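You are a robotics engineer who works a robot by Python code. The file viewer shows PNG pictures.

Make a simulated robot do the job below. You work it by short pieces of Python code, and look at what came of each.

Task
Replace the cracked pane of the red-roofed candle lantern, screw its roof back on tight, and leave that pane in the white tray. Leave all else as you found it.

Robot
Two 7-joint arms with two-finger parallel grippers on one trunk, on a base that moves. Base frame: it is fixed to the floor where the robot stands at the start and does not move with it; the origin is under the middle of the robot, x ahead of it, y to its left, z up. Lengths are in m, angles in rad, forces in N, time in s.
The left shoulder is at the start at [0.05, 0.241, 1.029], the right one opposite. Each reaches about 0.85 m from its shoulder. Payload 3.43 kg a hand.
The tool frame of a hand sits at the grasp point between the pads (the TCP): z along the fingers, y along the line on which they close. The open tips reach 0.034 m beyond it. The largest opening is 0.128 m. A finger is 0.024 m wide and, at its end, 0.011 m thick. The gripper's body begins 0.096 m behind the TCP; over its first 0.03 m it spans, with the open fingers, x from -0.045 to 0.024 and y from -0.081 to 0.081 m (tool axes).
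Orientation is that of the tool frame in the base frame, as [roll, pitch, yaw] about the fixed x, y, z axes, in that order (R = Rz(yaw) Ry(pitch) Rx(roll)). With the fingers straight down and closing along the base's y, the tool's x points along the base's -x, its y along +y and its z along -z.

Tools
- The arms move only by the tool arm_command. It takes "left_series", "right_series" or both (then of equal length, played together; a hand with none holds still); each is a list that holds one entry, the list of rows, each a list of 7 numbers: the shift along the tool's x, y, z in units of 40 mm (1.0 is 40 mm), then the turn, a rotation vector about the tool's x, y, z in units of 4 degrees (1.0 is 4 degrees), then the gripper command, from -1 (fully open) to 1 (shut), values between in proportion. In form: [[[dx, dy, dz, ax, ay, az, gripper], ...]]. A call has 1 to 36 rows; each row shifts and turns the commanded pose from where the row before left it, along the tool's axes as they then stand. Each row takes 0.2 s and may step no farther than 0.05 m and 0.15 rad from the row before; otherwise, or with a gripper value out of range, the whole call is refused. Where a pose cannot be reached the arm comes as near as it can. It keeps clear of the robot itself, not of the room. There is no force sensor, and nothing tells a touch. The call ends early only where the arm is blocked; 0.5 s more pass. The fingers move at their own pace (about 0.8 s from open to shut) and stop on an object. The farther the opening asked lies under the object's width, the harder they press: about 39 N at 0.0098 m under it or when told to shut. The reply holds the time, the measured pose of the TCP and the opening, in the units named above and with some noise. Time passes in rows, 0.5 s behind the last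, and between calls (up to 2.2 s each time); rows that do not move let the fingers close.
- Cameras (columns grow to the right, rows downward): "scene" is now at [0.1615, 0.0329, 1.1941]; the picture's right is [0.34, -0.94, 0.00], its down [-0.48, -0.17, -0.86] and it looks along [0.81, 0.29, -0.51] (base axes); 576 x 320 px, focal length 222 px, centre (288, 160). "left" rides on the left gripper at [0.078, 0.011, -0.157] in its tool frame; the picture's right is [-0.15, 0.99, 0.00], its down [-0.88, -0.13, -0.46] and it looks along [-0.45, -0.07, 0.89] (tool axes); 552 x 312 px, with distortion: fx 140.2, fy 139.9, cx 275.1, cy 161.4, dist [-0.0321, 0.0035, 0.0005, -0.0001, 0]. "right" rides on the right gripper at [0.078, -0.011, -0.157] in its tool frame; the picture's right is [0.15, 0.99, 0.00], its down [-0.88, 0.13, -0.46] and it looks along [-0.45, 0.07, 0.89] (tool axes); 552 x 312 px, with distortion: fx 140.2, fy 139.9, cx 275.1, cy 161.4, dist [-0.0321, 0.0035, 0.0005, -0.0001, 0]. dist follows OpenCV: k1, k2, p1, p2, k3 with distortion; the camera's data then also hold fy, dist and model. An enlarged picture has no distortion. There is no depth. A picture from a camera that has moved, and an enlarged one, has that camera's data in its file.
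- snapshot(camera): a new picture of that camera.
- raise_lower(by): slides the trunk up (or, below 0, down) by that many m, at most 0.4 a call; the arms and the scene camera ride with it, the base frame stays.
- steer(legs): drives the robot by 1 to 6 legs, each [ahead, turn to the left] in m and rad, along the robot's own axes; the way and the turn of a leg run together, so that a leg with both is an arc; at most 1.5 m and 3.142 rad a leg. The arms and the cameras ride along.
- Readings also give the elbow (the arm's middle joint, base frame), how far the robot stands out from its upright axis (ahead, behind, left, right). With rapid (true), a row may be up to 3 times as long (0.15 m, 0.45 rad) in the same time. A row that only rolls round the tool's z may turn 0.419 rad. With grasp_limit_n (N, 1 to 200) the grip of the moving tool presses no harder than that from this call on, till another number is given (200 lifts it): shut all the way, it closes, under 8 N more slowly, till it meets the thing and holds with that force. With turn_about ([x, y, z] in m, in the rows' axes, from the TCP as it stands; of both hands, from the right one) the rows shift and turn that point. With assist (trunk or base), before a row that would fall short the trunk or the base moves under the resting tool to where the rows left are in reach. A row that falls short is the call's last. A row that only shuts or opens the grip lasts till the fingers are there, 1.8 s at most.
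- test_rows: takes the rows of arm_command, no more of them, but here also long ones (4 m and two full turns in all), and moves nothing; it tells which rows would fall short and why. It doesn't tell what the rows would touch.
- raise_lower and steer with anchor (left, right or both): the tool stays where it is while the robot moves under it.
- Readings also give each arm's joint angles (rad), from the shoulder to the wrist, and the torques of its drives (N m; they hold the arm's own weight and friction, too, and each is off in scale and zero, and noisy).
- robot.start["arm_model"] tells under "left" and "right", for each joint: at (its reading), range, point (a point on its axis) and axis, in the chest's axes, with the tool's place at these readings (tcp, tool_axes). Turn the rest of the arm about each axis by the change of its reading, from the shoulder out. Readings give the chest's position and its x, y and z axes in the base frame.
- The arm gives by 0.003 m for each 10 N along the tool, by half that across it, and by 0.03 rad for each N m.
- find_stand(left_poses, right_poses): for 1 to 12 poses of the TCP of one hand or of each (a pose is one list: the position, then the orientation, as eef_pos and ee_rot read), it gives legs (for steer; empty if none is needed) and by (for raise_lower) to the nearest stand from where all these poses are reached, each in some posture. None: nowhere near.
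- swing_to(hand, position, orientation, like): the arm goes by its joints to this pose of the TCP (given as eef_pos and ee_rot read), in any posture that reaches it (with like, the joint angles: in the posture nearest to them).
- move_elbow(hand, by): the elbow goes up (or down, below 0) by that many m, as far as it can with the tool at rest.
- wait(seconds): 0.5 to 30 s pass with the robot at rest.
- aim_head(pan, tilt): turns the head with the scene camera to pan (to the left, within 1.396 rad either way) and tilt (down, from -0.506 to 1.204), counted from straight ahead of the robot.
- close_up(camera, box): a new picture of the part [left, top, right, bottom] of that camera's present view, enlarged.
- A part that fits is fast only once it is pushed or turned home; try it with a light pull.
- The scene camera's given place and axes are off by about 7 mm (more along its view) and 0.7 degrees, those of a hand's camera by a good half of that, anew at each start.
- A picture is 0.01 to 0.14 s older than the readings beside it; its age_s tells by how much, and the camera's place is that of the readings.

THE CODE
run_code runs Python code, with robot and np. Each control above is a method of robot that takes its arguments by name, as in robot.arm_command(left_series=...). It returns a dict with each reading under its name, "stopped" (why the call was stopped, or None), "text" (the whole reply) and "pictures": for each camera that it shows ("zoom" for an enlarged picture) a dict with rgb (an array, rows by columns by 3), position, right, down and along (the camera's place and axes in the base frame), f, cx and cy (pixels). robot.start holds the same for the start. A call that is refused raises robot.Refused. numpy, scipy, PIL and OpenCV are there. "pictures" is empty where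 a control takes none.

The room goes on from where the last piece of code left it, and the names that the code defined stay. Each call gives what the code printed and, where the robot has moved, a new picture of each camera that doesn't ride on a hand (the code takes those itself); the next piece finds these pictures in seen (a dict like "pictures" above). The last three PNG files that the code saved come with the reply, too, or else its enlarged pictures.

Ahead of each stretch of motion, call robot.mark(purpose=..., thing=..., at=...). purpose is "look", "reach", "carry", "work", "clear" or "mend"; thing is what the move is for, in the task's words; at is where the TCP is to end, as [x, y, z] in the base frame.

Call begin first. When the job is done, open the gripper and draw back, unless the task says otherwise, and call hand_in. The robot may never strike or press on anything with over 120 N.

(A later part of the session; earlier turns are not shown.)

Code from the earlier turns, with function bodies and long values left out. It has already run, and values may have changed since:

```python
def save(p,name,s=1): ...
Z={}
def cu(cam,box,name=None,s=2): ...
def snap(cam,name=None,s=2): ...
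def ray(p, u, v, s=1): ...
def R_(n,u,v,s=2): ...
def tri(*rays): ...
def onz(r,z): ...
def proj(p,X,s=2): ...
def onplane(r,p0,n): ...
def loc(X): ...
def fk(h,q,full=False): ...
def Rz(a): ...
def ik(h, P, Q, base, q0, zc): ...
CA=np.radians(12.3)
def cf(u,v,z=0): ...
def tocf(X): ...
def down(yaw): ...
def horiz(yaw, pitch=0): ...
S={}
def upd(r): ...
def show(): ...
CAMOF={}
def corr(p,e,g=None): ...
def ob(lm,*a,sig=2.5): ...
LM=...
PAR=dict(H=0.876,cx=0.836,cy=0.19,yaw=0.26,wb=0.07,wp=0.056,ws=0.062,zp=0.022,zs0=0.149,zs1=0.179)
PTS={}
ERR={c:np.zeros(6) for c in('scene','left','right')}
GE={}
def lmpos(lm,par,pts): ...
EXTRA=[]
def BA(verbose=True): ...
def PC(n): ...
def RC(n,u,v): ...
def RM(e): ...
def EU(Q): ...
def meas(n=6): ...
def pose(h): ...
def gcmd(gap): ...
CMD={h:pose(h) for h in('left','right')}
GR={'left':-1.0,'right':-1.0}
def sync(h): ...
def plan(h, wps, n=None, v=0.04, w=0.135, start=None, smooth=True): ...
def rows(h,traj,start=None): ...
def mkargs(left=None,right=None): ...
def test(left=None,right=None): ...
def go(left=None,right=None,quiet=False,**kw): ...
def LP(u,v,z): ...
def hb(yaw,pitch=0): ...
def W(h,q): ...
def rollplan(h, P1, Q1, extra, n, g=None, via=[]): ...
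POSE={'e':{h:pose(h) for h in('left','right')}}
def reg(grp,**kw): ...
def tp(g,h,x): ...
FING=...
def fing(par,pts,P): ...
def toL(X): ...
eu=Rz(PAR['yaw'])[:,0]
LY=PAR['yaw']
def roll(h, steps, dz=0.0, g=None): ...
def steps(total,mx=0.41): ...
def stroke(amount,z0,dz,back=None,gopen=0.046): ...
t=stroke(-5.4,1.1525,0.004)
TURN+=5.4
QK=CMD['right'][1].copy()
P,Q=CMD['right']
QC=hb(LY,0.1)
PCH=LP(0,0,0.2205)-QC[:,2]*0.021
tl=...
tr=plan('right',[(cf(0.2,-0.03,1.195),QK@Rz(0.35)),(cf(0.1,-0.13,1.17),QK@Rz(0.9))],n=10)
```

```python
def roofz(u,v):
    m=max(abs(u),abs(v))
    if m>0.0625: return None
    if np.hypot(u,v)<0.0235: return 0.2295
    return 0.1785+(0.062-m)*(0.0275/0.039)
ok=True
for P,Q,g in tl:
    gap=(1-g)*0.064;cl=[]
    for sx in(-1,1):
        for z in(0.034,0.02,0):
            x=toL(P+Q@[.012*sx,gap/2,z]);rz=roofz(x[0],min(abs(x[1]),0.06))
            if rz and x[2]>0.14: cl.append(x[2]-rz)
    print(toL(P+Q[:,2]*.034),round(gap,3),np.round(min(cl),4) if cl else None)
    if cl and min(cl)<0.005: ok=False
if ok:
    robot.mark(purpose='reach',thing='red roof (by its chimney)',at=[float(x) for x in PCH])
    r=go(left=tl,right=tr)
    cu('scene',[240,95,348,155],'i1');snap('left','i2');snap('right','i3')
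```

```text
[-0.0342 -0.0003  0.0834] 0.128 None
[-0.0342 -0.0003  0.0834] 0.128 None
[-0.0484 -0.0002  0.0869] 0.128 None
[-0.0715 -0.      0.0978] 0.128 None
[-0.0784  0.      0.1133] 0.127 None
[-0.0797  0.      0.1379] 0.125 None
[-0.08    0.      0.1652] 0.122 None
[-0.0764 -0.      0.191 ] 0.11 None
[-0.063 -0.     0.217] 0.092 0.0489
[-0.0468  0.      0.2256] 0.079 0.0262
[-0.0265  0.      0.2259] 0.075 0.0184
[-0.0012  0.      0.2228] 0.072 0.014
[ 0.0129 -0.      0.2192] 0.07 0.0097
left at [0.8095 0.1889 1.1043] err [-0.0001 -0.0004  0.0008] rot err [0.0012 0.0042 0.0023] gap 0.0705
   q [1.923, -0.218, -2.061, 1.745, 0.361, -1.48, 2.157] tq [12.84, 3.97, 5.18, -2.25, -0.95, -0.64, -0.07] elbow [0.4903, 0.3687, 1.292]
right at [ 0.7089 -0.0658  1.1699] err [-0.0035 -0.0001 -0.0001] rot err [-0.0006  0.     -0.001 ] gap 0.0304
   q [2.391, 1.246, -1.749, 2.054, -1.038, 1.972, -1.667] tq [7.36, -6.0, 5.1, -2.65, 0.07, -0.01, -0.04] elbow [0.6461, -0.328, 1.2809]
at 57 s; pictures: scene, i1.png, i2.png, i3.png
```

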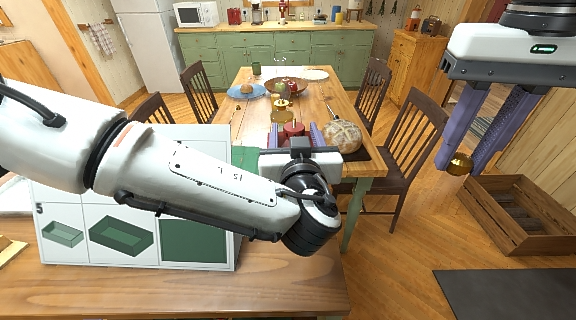

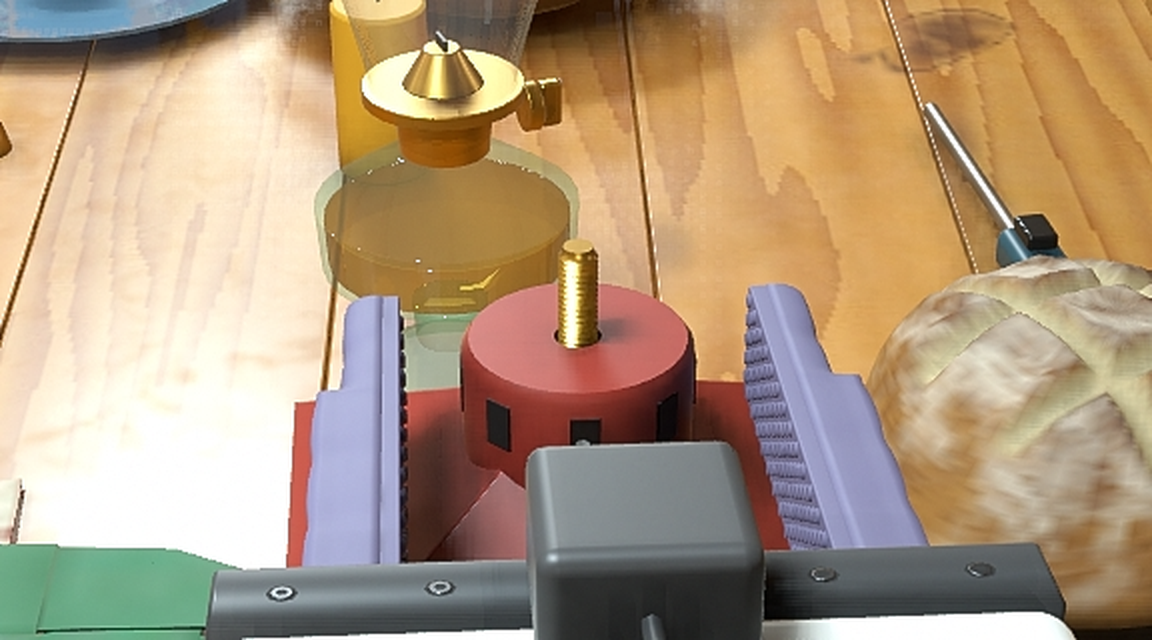

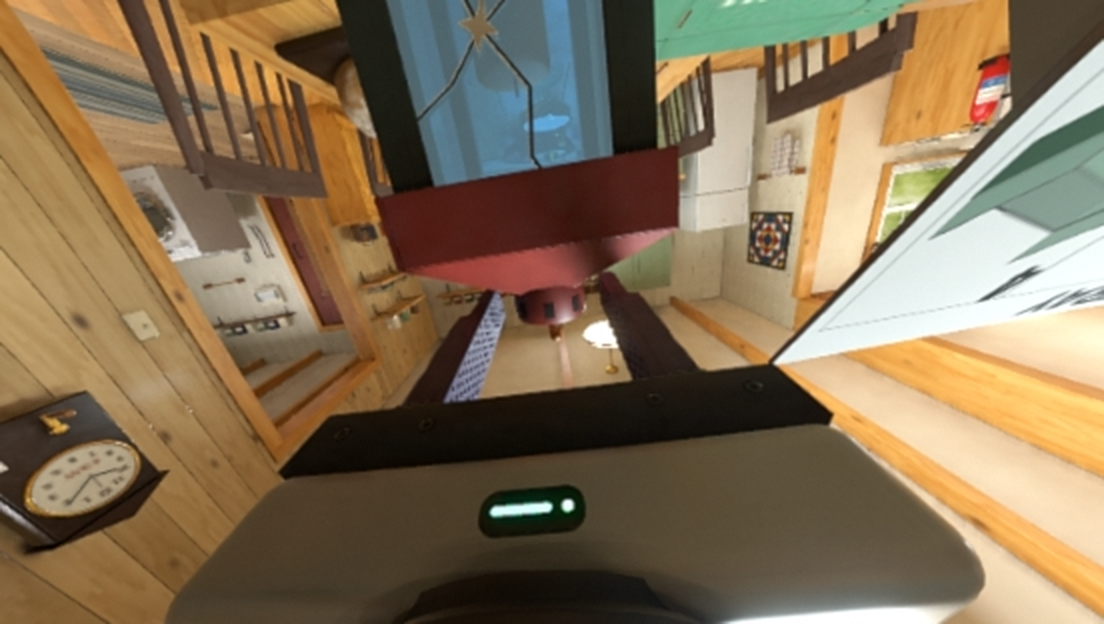

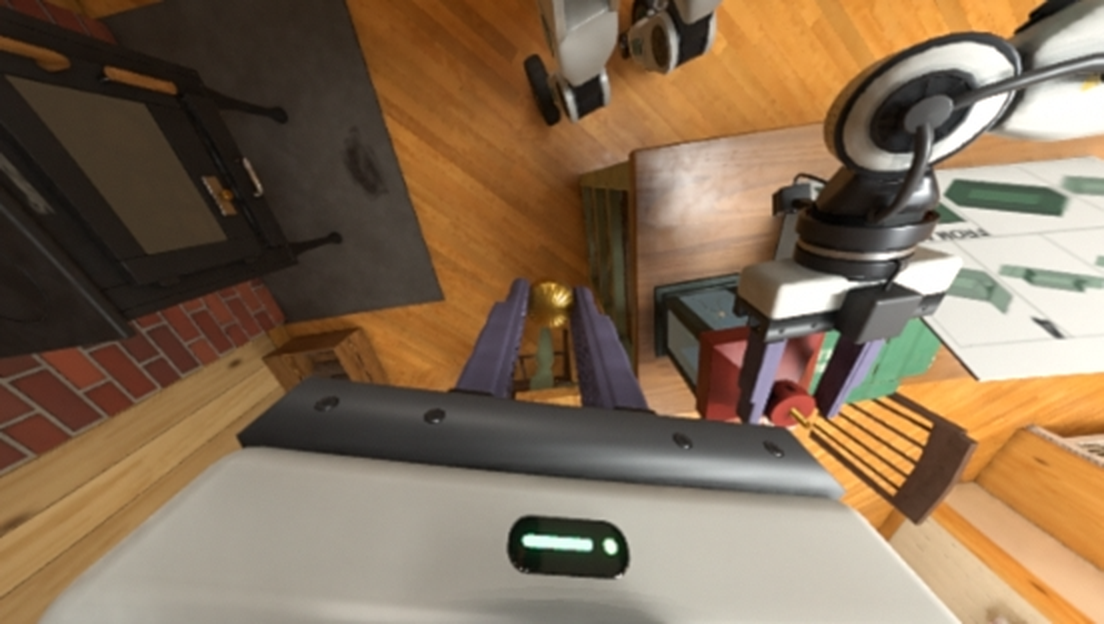

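```python
P,Q=CMD['left']
r=go(left=[(P,Q,1.0)]);SEAT=pose('left');SEATCMD=CMD['left']
snap('left','seatL');cu('scene',[240,95,348,155],'seatS');cu('left',[150,0,390,135],'seatL2')
robot.mark(purpose='carry',thing='red roof',at=[float(x) for x in P+[0,0,0.125]])
t=plan('left',[(P+[0,0,0.125],Q)],n=9)
test(left=t)
r=go(left=t);UP=pose('left')
snap('left','j1');cu('left',[150,0,390,135],'j2');snap('right','j3')
```

```text
left at [0.8095 0.189  1.1046] err [-0.0001 -0.0003  0.0011] rot err [0.0009 0.0021 0.0013] gap 0.0463
   q [1.923, -0.218, -2.061, 1.745, 0.361, -1.48, 2.157] tq [12.48, 3.49, 4.87, -2.24, -0.96, -0.65, -0.04] elbow [0.4903, 0.3687, 1.292]
left_series 9 max step 0.015625 8.16198362023982e-17
every row is in reach
left at [0.8097 0.19   1.2283] err [ 0.0001  0.0007 -0.0002] rot err [ 0.0014 -0.003  -0.0026] gap 0.0463
   q [2.122, -0.099, -1.831, 1.758, 0.559, -1.405, 1.929] tq [13.09, 4.94, 5.44, -3.49, -1.56, -0.59, 0.02] elbow [0.459, 0.3872, 1.3529]
at 60 s; pictures: scene, j1.png, j2.png, j3.png
```

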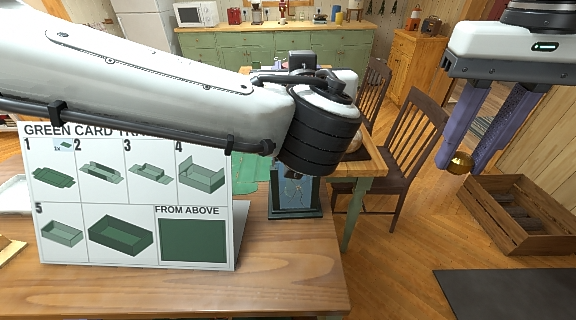

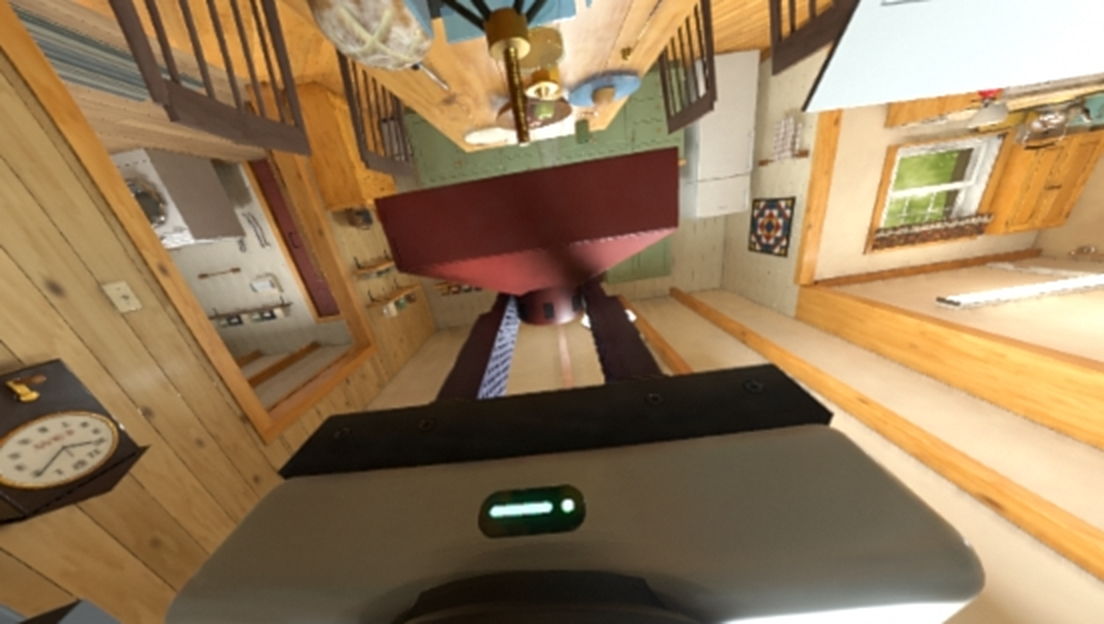

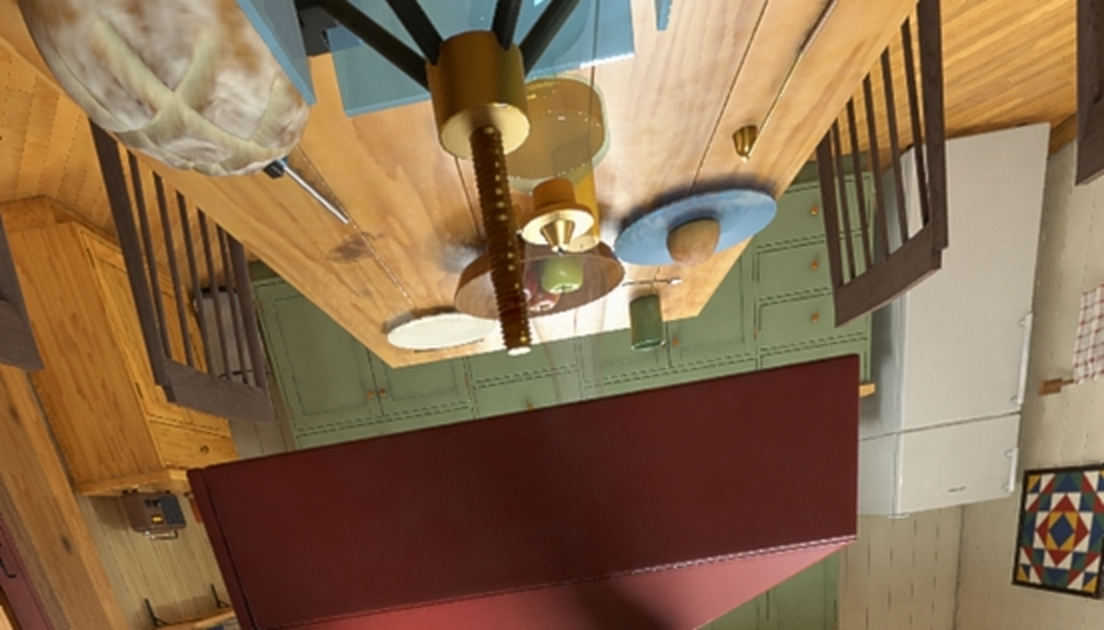

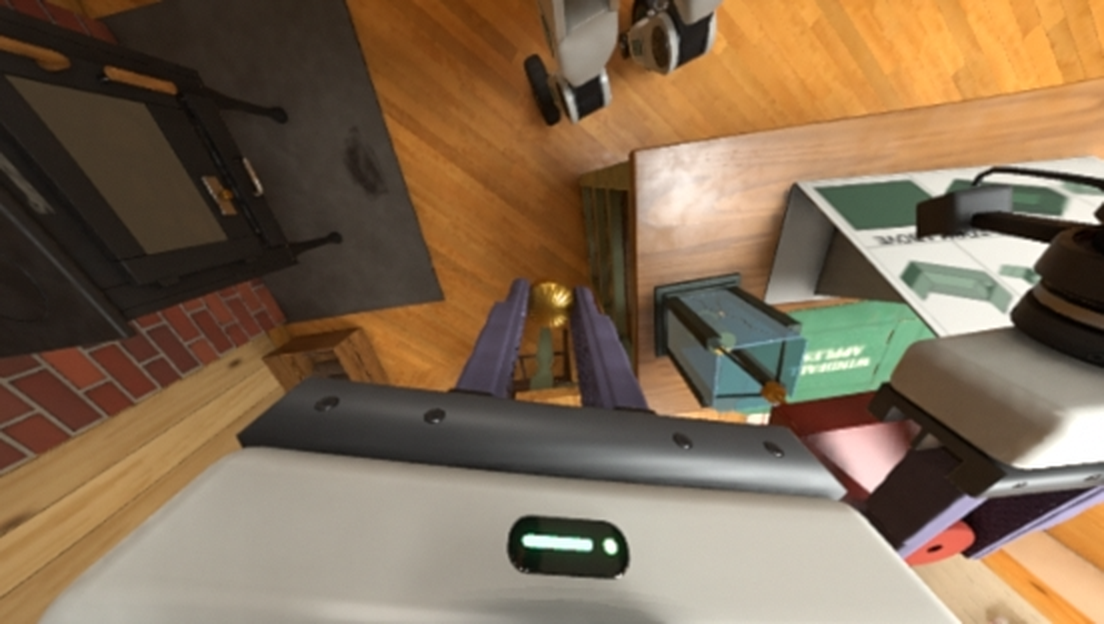

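```python
sync('left');sync('right')
def RP(x,y,z):
    b=S['robot x, y, heading'];return np.array([b[0],b[1],0])+Rz(b[2])@np.array([x,y,z])
hd=S['robot x, y, heading'][2]
PARK=(RP(0.51,0.33,1.275),hb(hd-0.05,0.1))
print(tocf(PARK[0]))
P,Q=CMD['left']
tl=plan('left',[(P+[0,0,0.04]+Rz(CA)@[-0.02,0.045,0],hb(LY+0.02,0.1)),PARK],n=13)
KN=cf(0.085,0.09,PAR['H']+0.0385);QP=down(LY-np.pi/2)
tr=[(CMD['right'][0],CMD['right'][1],1.0)]*4+plan('right',[(cf(0.09,0.03,1.06),down(LY-0.95)),(KN+[0,0,0.05],down(LY-1.45)),(KN+[0,0,0.012],QP)],n=13)
tr+=[(KN+[0,0,0.004],QP,1.0),(KN,QP,1.0)]
test(left=tl,right=tr)
robot.mark(purpose='carry',thing='roof knob to the counter, red roof aside',at=[float(x) for x in KN])
r=go(left=tl,right=tr)
snap('right','k1');snap('left','k2');cu('scene',[230,220,374,300],'k3')
```

```text
[0.1009 0.5552 1.275 ]
left_series 19 max step 0.04761610583987884 0.017708121893127753
right_series 19 max step 0.03599745055846785 0.10680891747450616
every row is in reach
left at [0.569  0.604  1.2746] err [ 0.0017  0.0001 -0.0004] rot err [-0.0011  0.0003  0.005 ] gap 0.0463
   q [2.384, 1.517, -1.981, 2.367, 0.663, -0.902, 1.166] tq [7.83, -5.24, 6.32, -1.9, -1.13, 0.47, -0.04] elbow [0.0831, 0.5898, 1.2193]
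right at [0.6502 0.147  0.9195] err [-0.0007  0.001   0.    ] rot err [-0.004  -0.0004 -0.0016] gap 0.0304
   q [1.958, 0.494, -2.145, 2.072, -1.428, 1.086, 0.129] tq [12.71, 0.18, 5.31, -0.74, 0.0, -0.13, 0.03] elbow [0.7278, -0.1069, 1.2944]
at 64 s; pictures: scene, k1.png, k2.png, k3.png
```

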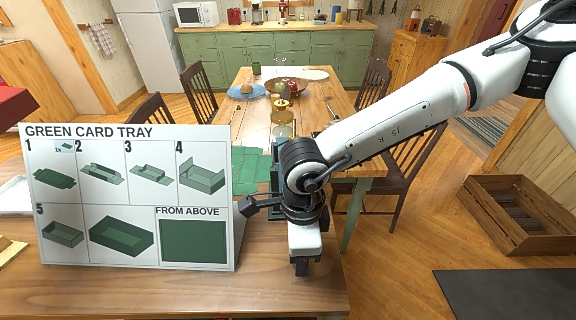

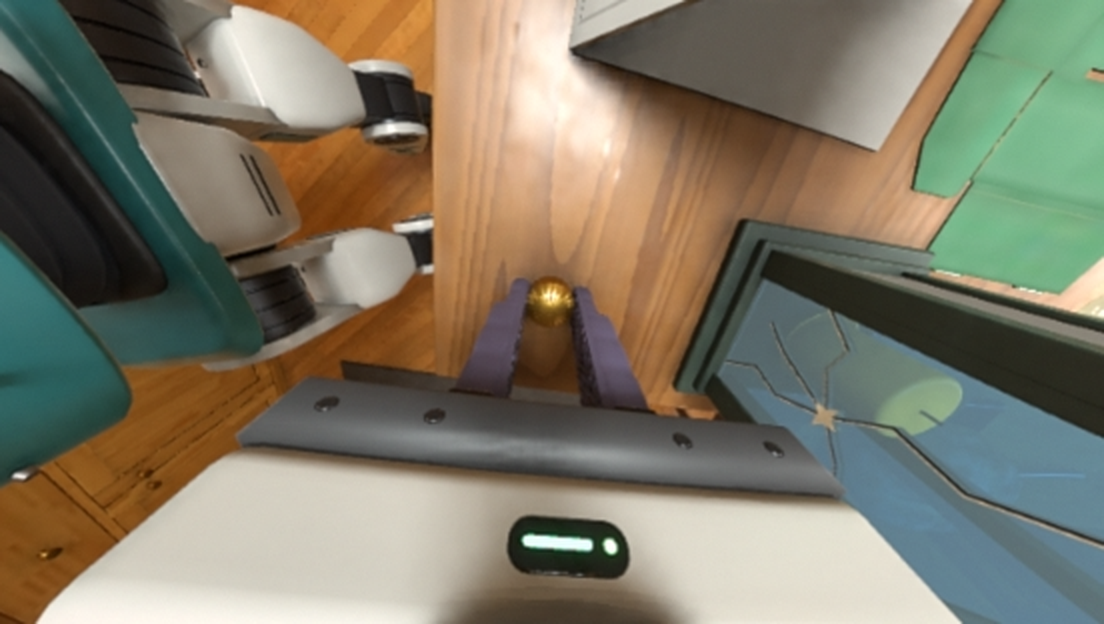

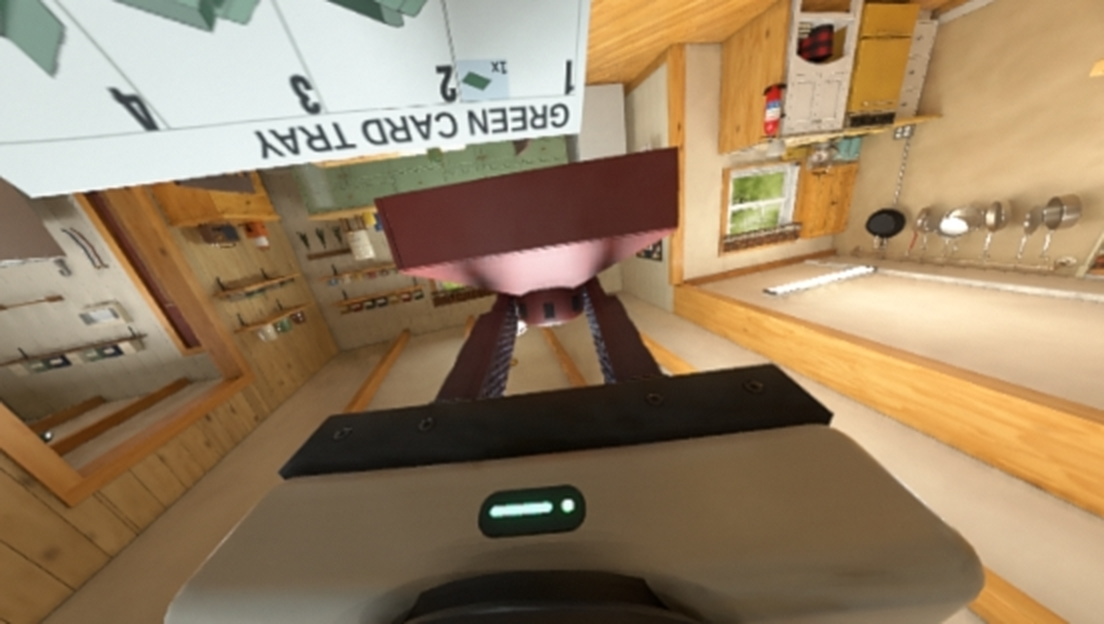

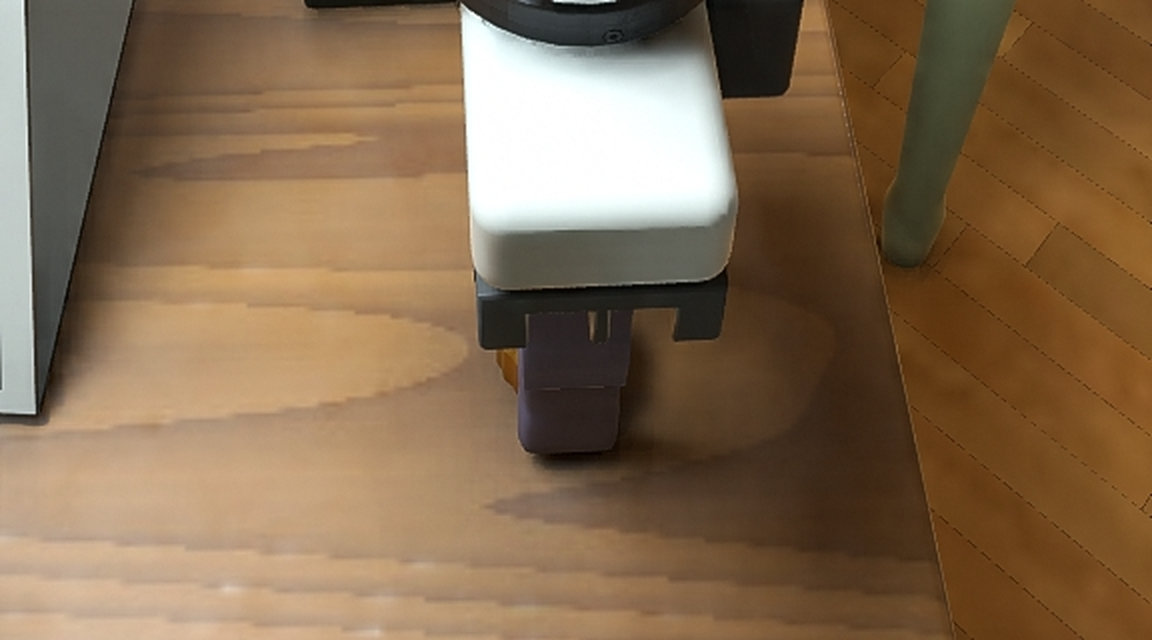

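```python
KNOB=pose('right')[0].copy()
P,Q=CMD['right']
robot.mark(purpose='reach',thing='cracked pane',at=[float(x) for x in LP(-0.051,0,0.19)])
tr=[(P,Q,gcmd(0.05))];GR['right']=gcmd(0.05)
tr+=plan('right',[(P+[0,0,0.06],Q,gcmd(0.05)),(LP(-0.14,0,0.21),Q,gcmd(0.035)),(LP(-0.085,0,0.25),Q,gcmd(0.026)),(LP(-0.053,0,0.245),Q,gcmd(0.024))],n=12)
test(right=tr)
r=go(right=tr)
POSE['m']={h:pose(h) for h in('left','right')}
cu('right',[205,65,365,175],'m1');cu('scene',[240,120,348,180],'m2');snap('scene','m0')
```

```text
right_series 13 max step 0.027879113226786125 1.9148523892001358e-16
every row is in reach
right at [0.7808 0.1853 1.1286] err [0.0023 0.0037 0.0026] rot err [0.0006 0.0018 0.0014] gap 0.0237
   q [2.149, 0.459, -1.911, 1.417, -1.056, 1.593, -0.44] tq [13.91, -0.72, 5.64, -3.22, 0.04, -0.01, 0.02] elbow [0.7023, -0.1039, 1.3499]
at 68 s; pictures: scene, m1.png, m2.png, m0.png
```

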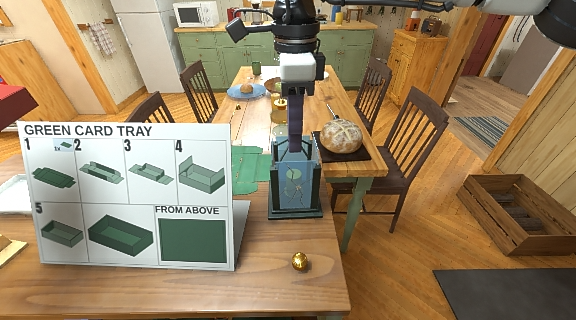

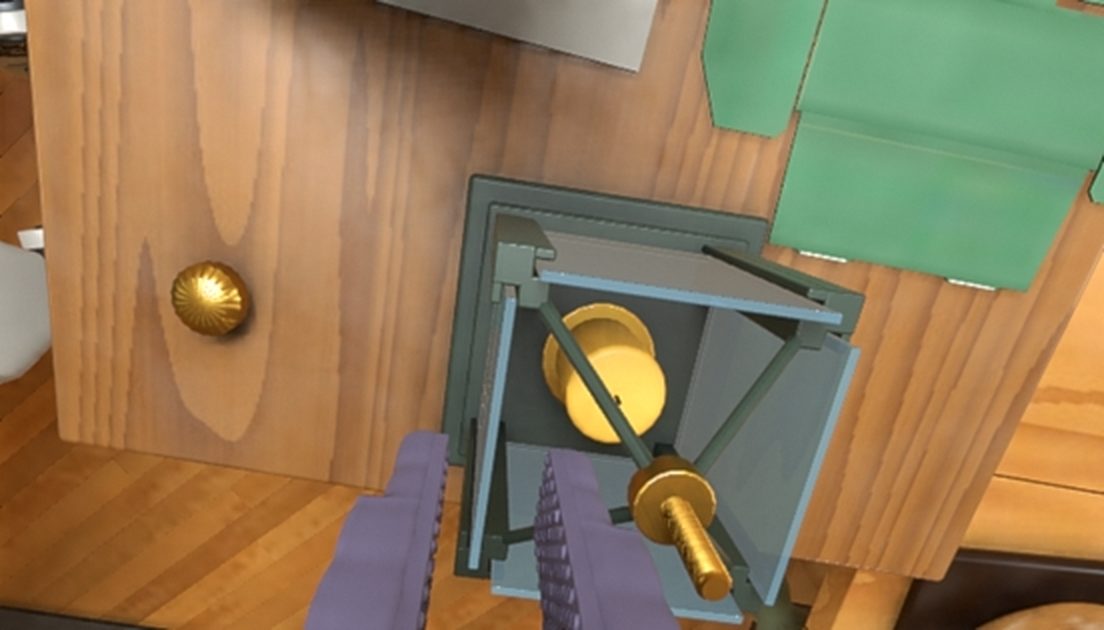

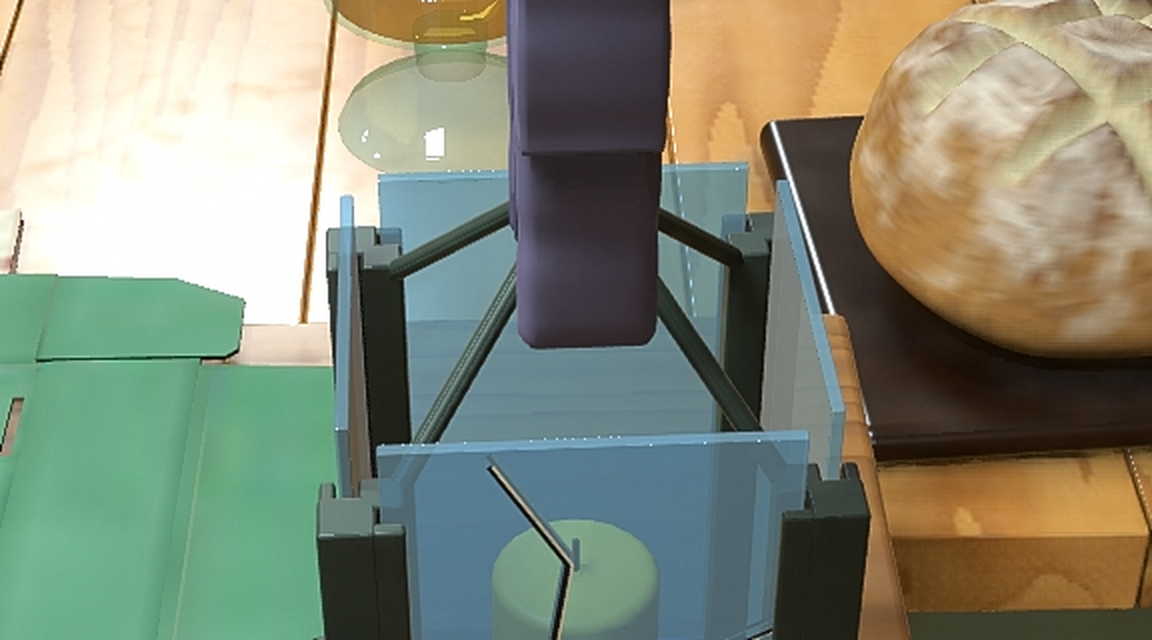

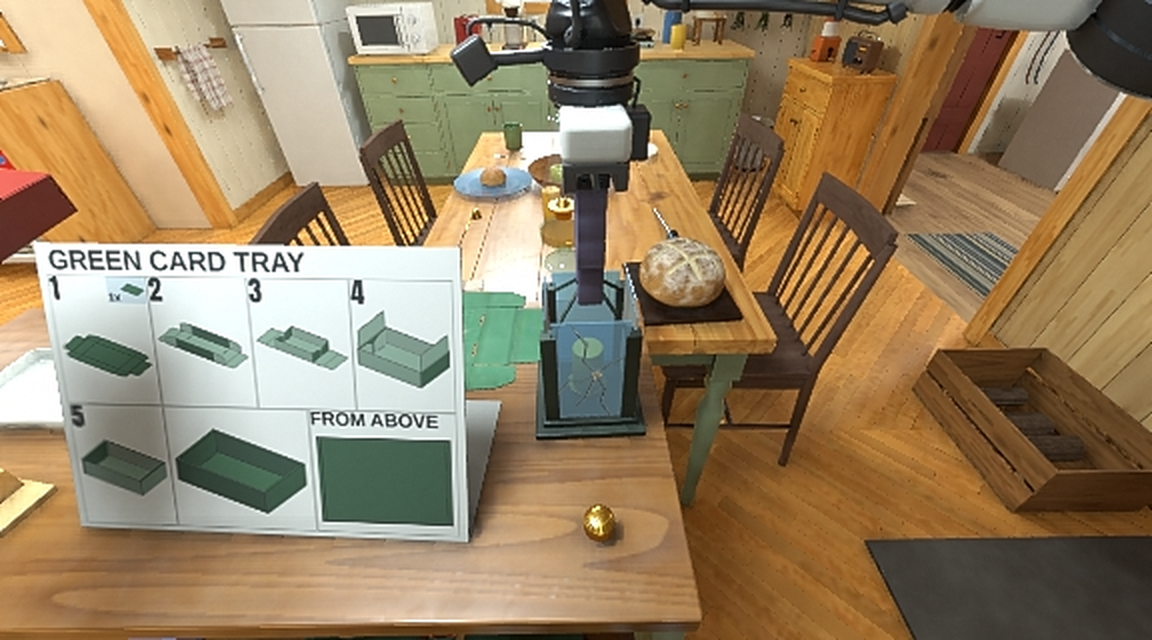

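```python
cu('right',[250,92,320,132],'m3',3);cu('right',[245,135,315,175],'m4',3)
for n in('m3','m4'): save(Z[n],n+'.png',2)
cu('scene',[262,140,330,180],'m5')
for n in['m3','m4','m5']: print(Z[n]['rgb'].shape,Z[n]['f'])
```

```text
(315, 552, 3) 1079.0
(315, 552, 3) 1098.3
(320, 576, 3) 1775.3
at 68 s; pictures: m3.png, m4.png, m5.png
```

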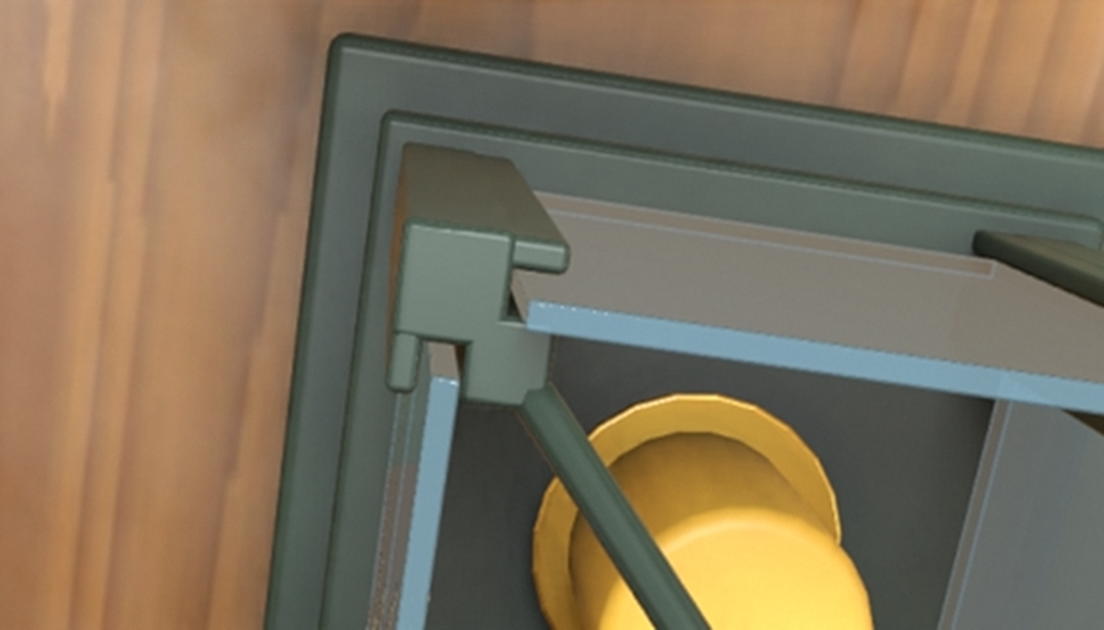

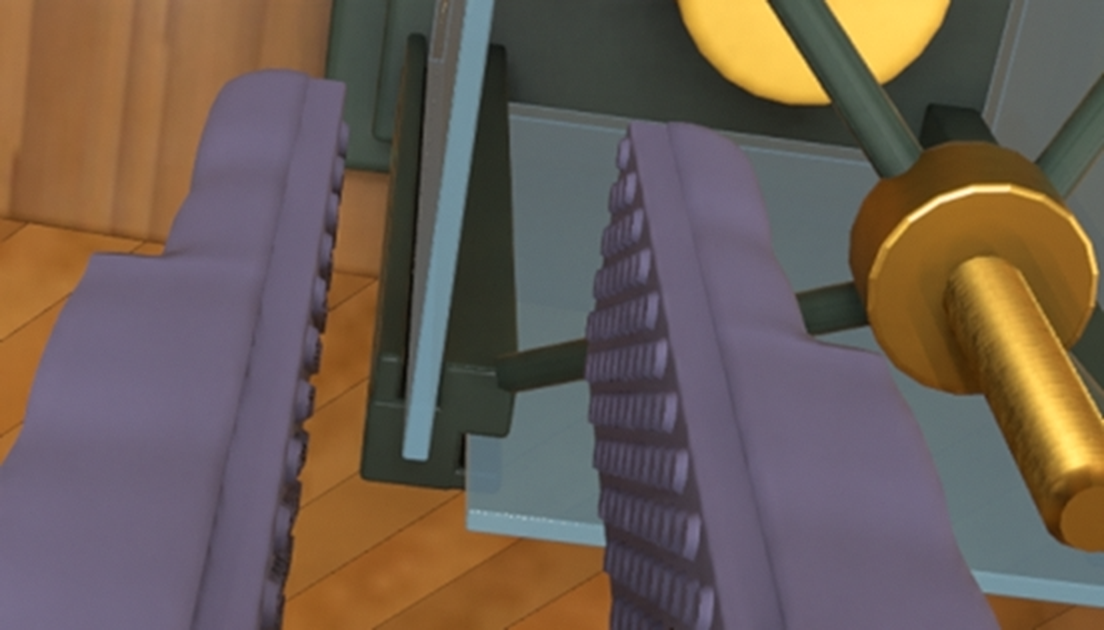

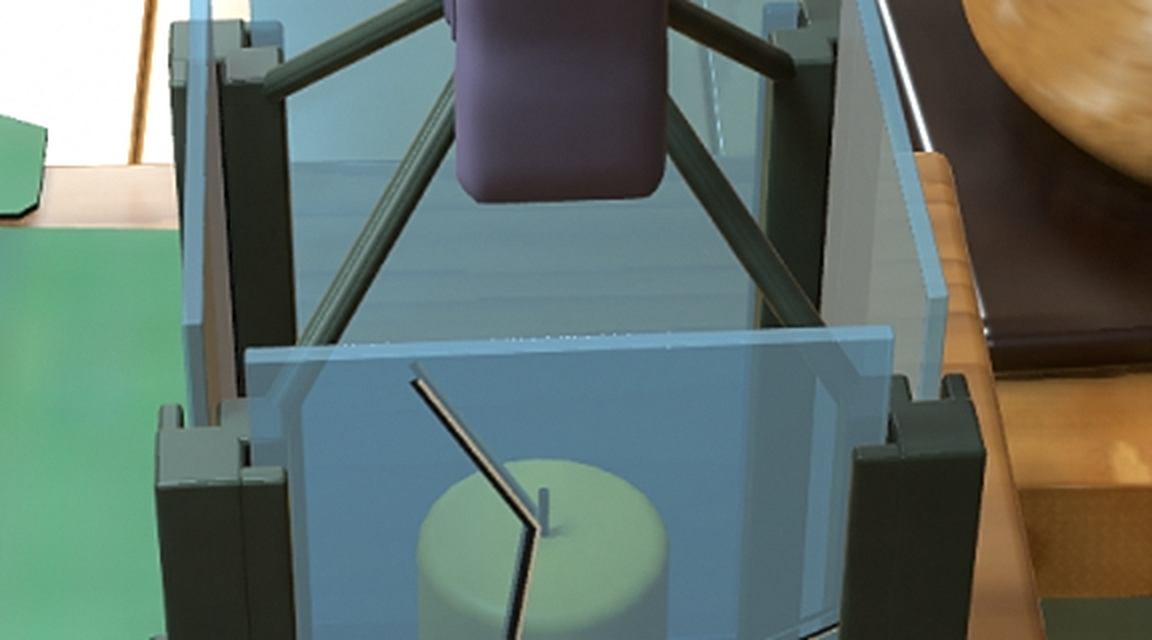

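```python
reg('m',m0='scene',m2='scene',m5='scene',m1='right',m3='right',m4='right')
PAR['zpt']=0.155;PAR['zst']=0.249;PAR['zero']=0.0
LM.update(ptL=(-1,1,'wp','zpt'),ptR=(-1,-1,'wp','zpt'),ptLb=(1,1,'wp','zpt'),stud=(0,0,'wp','zst'))
del PAR['zero']
ob('ptL',('m3',407,221),('m5',157,486),sig=3);ob('ptR',('m4',361,479),('m5',986,444),sig=3)
ob('ptLb',('m1',864,295),('m2',327,229),sig=2.5)
ob('stud',('m1',714,583),sig=2.5)
ob('postL',('m3',404,143),sig=4)
ob('oldL',('m3',432,376),('m5',246,362),sig=3);ob('oldR',('m4',403,458),('m5',893,338),sig=3)
ob('oldLb',('m3',459,380),('m5',245,349),sig=3);ob('oldRb',('m4',428,460),('m5',889,326),sig=3)
ob('signFoot',('m1',638,70))
ob('T_FR',('m1',60,440),sig=3)
FING+=[('m4','m','right',(1,-1,.01185),(347,82)),('m4','m','right',(1,1,.01185),(629,122)),('m5','m','right',(1,-1,.022),(457,200)),('m5','m','right',(-1,-1,.022),(663,197))]
def fing(par,pts,P):
    r=[]
    for n,g,h,(sx,sy,y),uv in FING:
        if n not in P: continue
        r.append((proj(P[n],tp(g,h,[.012*sx,sy*(y+par['pad']),par['tipz']]))-uv)/((3 if CAMOF[n]==h else 6)*max(1,Z[n]['f']/(600 if CAMOF[n]==h else 1200))))
    r.append([(par['tipz']-.034)/.0007,(par['pad']-.001)/.001])
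    return np.concatenate(r)
EXTRA[:]=[fing]
BA()
print(fing(PAR,PTS,{n:PC(n) for n in CAMOF}).round(1))
for k in['oldL','oldR','oldLb','oldRb','star']: print(k,toL(PTS[k]))
zt=PAR['H']+PAR['zpt']
for nm,n,uv in[('groove bottom outer','m3',(419,339)),('groove bottom inner','m3',(467,345)),('mouth outer','m3',(411,392)),('mouth inner','m3',(464,398)),('side groove out','m3',(512,268)),('side groove in','m3',(505,320)),('R groove mouth outer','m4',(404,357)),('R groove mouth inner','m4',(449,364)),('R groove bot','m4',(400,404)),('scene L groove','m5',(243,468)),('scene L groove','m5',(240,441)),('scene R groove','m5',(893,446))]:
    print(nm,toL(onz(RC(n,*uv),zt)))
print('tcp',toL(pose('right')[0]),'knob',onz(RC('m1',209,298),PAR['H']+0.02),KNOB)
```

```text
cost 34.8317147657199 {'H': (0.881, 0.001), 'cx': (0.8297, 0.0004), 'cy': (0.1944, 0.0003), 'yaw': (0.2456, 0.0031), 'wb': (0.0693, 0.0004), 'wp': (0.0556, 0.0003), 'ws': (0.0617, 0.0002), 'zp': (0.0218, 0.0007), 'zs0': (0.1485, 0.0008), 'zs1': (0.1785, 0.0008), 'pad': (0.0009, 0.0003), 'tipz': (0.0341, 0.0006), 'zpt': (0.1556, 0.0012), 'zst': (0.2468, 0.0017)}
{'scene': array([ 0.0014,  0.003 , -0.0047,  0.0085, -0.0132,  0.0072]), 'left': array([ 0.0006,  0.0026, -0.0004, -0.0045,  0.0027,  0.0031]), 'right': array([ 0.0007,  0.0007,  0.0058,  0.0032, -0.0022,  0.0066])}
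  big ('b3', 'hNR', 402, 186, 2.5) [4.606  2.3759]
  big ('m5', 'ptR', 986, 444, 3) [-0.5867  7.4301]
[ 0.3  0.3  0.4  0.8  0.5 -0.4  0.6 -0.4 -0.4 -1.  -0.2 -0.5  0.4  0.2
 -0.2 -0.3  0.3 -0.1 -0.4  0.   0.5 -0.3  0.3 -0.1 -0.4 -0.6  0.1 -0.1]
oldL [-0.0514  0.0429  0.1724]
oldR [-0.0514 -0.0427  0.1725]
oldLb [-0.0486  0.043   0.1725]
oldRb [-0.0485 -0.0427  0.1722]
star [-0.0525 -0.0072  0.0972]
groove bottom outer [-0.0527  0.0441  0.1556]
groove bottom inner [-0.0475  0.0442  0.1556]
mouth outer [-0.0528  0.0385  0.1556]
mouth inner [-0.047   0.0387  0.1556]
side groove out [-0.044   0.0525  0.1556]
side groove in [-0.0439  0.0473  0.1556]
R groove mouth outer [-0.0524 -0.0379  0.1556]
R groove mouth inner [-0.0468 -0.0381  0.1556]
R groove bot [-0.0521 -0.0444  0.1556]
scene L groove [-0.0531  0.044   0.1556]
scene L groove [-0.0474  0.0444  0.1556]
scene R groove [-0.0537 -0.0434  0.1556]
tcp [-0.0497  0.0031  0.2476] knob [0.6515 0.1507 0.901 ] [0.6502 0.147  0.9195]
at 68 s; pictures: none, as the robot has not moved
```

```python
LY=PAR['yaw'];QP=down(LY-np.pi/2)
sync('right')
PG=LP(-0.05,0,0.1844)
r=go(right=plan('right',[(LP(-0.05,0,0.222),QP,gcmd(0.017)),(PG,QP,gcmd(0.016))],n=5))
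print(toL(pose('right')[0]))
cu('right',[235,115,325,166],'n1');cu('scene',[262,140,330,180],'n2')
```

```text
right at [0.7796 0.1777 1.065 ] err [-0.0016 -0.0046 -0.0004] rot err [-0.0023  0.0011 -0.0024] gap 0.0155
   q [2.072, 0.497, -1.969, 1.527, -1.126, 1.463, -0.4] tq [14.68, -0.73, 5.91, -2.56, 0.1, -0.02, -0.01] elbow [0.7149, -0.1156, 1.3227]
[-0.0527 -0.004   0.184 ]
at 70 s; pictures: scene, n1.png, n2.png
```

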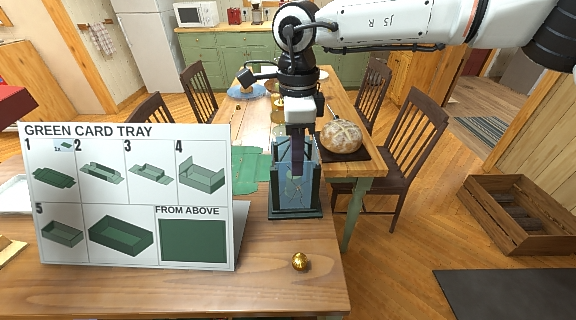

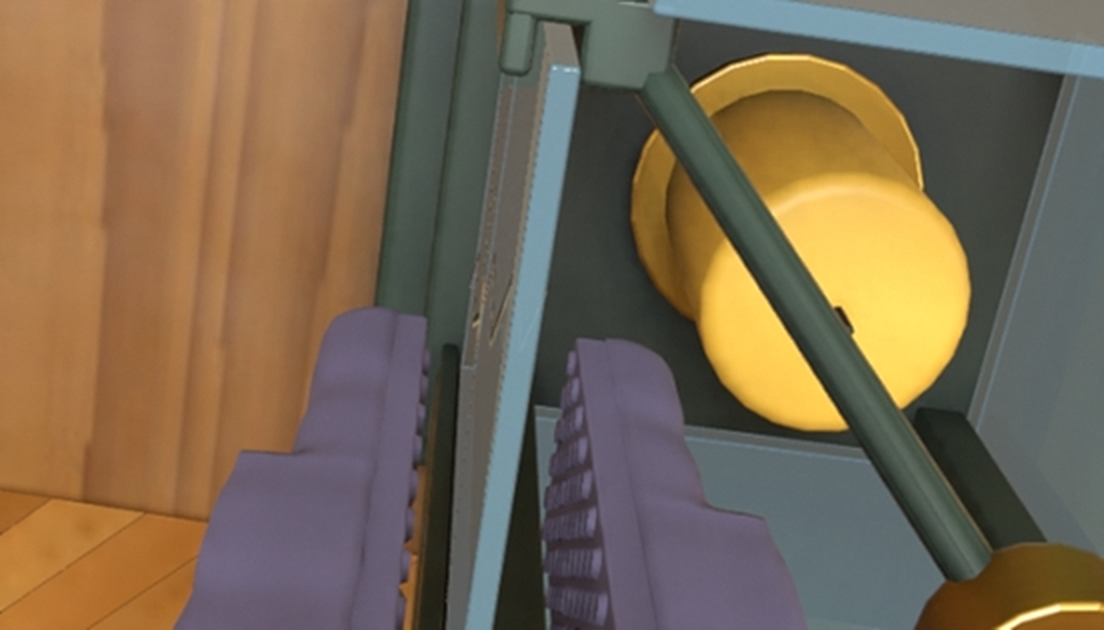

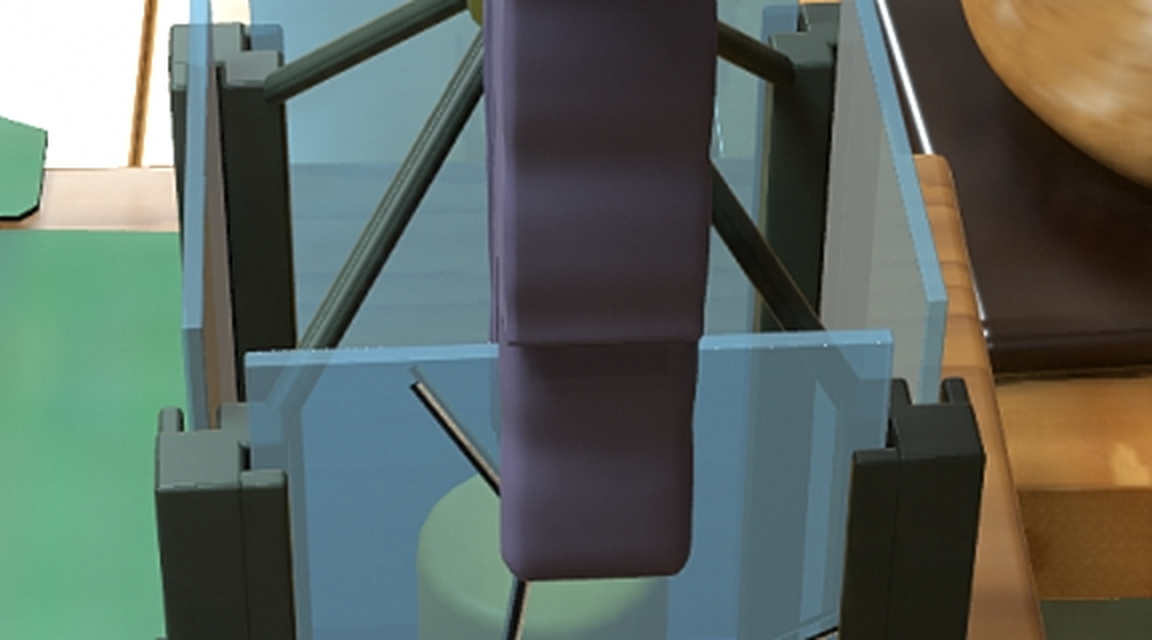

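```python
print(robot.snapshot(camera='right')['pictures']['right']['position'], Z['n1']['position'])
r=upd(robot.wait(seconds=0.5));print(toL(pose('right')[0]),S['right_ee_rot'],S['right_joint angles'],S['chest position'],S['robot x, y, heading'])
P,Q=pose('right')
b=S['robot x, y, heading'];zc=S['chest position'][2]
print(W('right',S['right_joint angles'])[0],P)
```

```text
[0.7492 0.2513 1.221 ] [0.7492 0.2513 1.221 ]
[-0.0527 -0.0039  0.1842] [-3.14, 0.002, 1.814] [2.072, 0.497, -1.969, 1.527, -1.126, 1.463, -0.4] [0.2746, 0.0709, 1.1967] [0.2774, 0.0701, 0.499]
[0.7835 0.1786 1.0645] [0.7796 0.1778 1.0652]
at 70 s; pictures: scene
```

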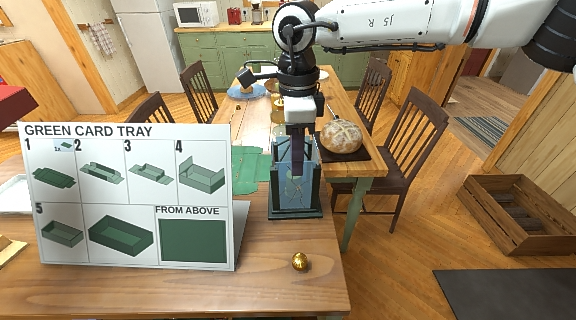

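```python
sync('right')
r=go(right=[(PG,QP,gcmd(0.016))])
print(toL(pose('right')[0]))
```

```text
right at [0.7812 0.1841 1.0641] err [-0.      0.0018 -0.0013] rot err [-0.0028  0.003  -0.0024] gap 0.0155
   q [2.065, 0.482, -1.965, 1.508, -1.124, 1.466, -0.403] tq [14.68, 0.41, 5.73, -2.12, -0.01, -0.08, 0.0] elbow [0.7175, -0.1069, 1.3222]
[-0.0496  0.0018  0.1831]
at 71 s; pictures: scene
```

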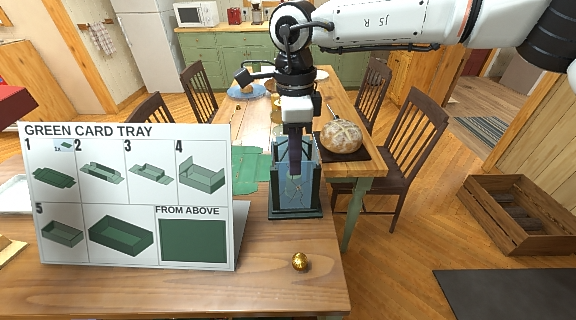

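```python
P,Q=CMD['right']
r=go(right=[(P,Q,1.0)],grasp_limit_n=25)
OLDGRIP=pose('right');print(toL(OLDGRIP[0]))
cu('right',[225,95,345,163],'o1')
robot.mark(purpose='work',thing='cracked pane (slide out)',at=[float(x) for x in P+[0,0,0.15]])
t=plan('right',[(P+[0,0,0.15],Q)],n=14)
test(right=t)
if S['right_finger_gap']<0.005:
    r=go(right=t);print(toL(pose('right')[0]))
    POSE['p']={h:pose(h) for h in('left','right')}
    cu('right',[225,70,345,138],'p1');cu('scene',[262,140,330,180],'p2');cu('scene',[200,60,400,180],'p3')
```

```text
right at [0.7809 0.1841 1.064 ] err [-0.0003  0.0018 -0.0014] rot err [-0.0006 -0.0018  0.0016] gap 0.0025
   q [2.066, 0.483, -1.965, 1.511, -1.127, 1.463, -0.401] tq [14.83, -0.23, 5.7, -3.35, -0.39, -0.34, 0.04] elbow [0.7178, -0.1112, 1.3257]
[-0.0499  0.0019  0.183 ]
right_series 14 max step 0.01153846153846172 0.0
every row is in reach
right at [0.7819 0.1841 1.2137] err [ 0.0007  0.0018 -0.0017] rot err [-0.0001 -0.0037  0.0016] gap 0.0025
   q [2.251, 0.382, -1.868, 1.21, -0.983, 1.775, -0.524] tq [14.74, -0.27, 5.03, -3.41, 0.07, 0.09, -0.04] elbow [0.6873, -0.0938, 1.3761]
[-0.0489  0.0016  0.3327]
at 75 s; pictures: scene, p1.png, p2.png, p3.png
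```

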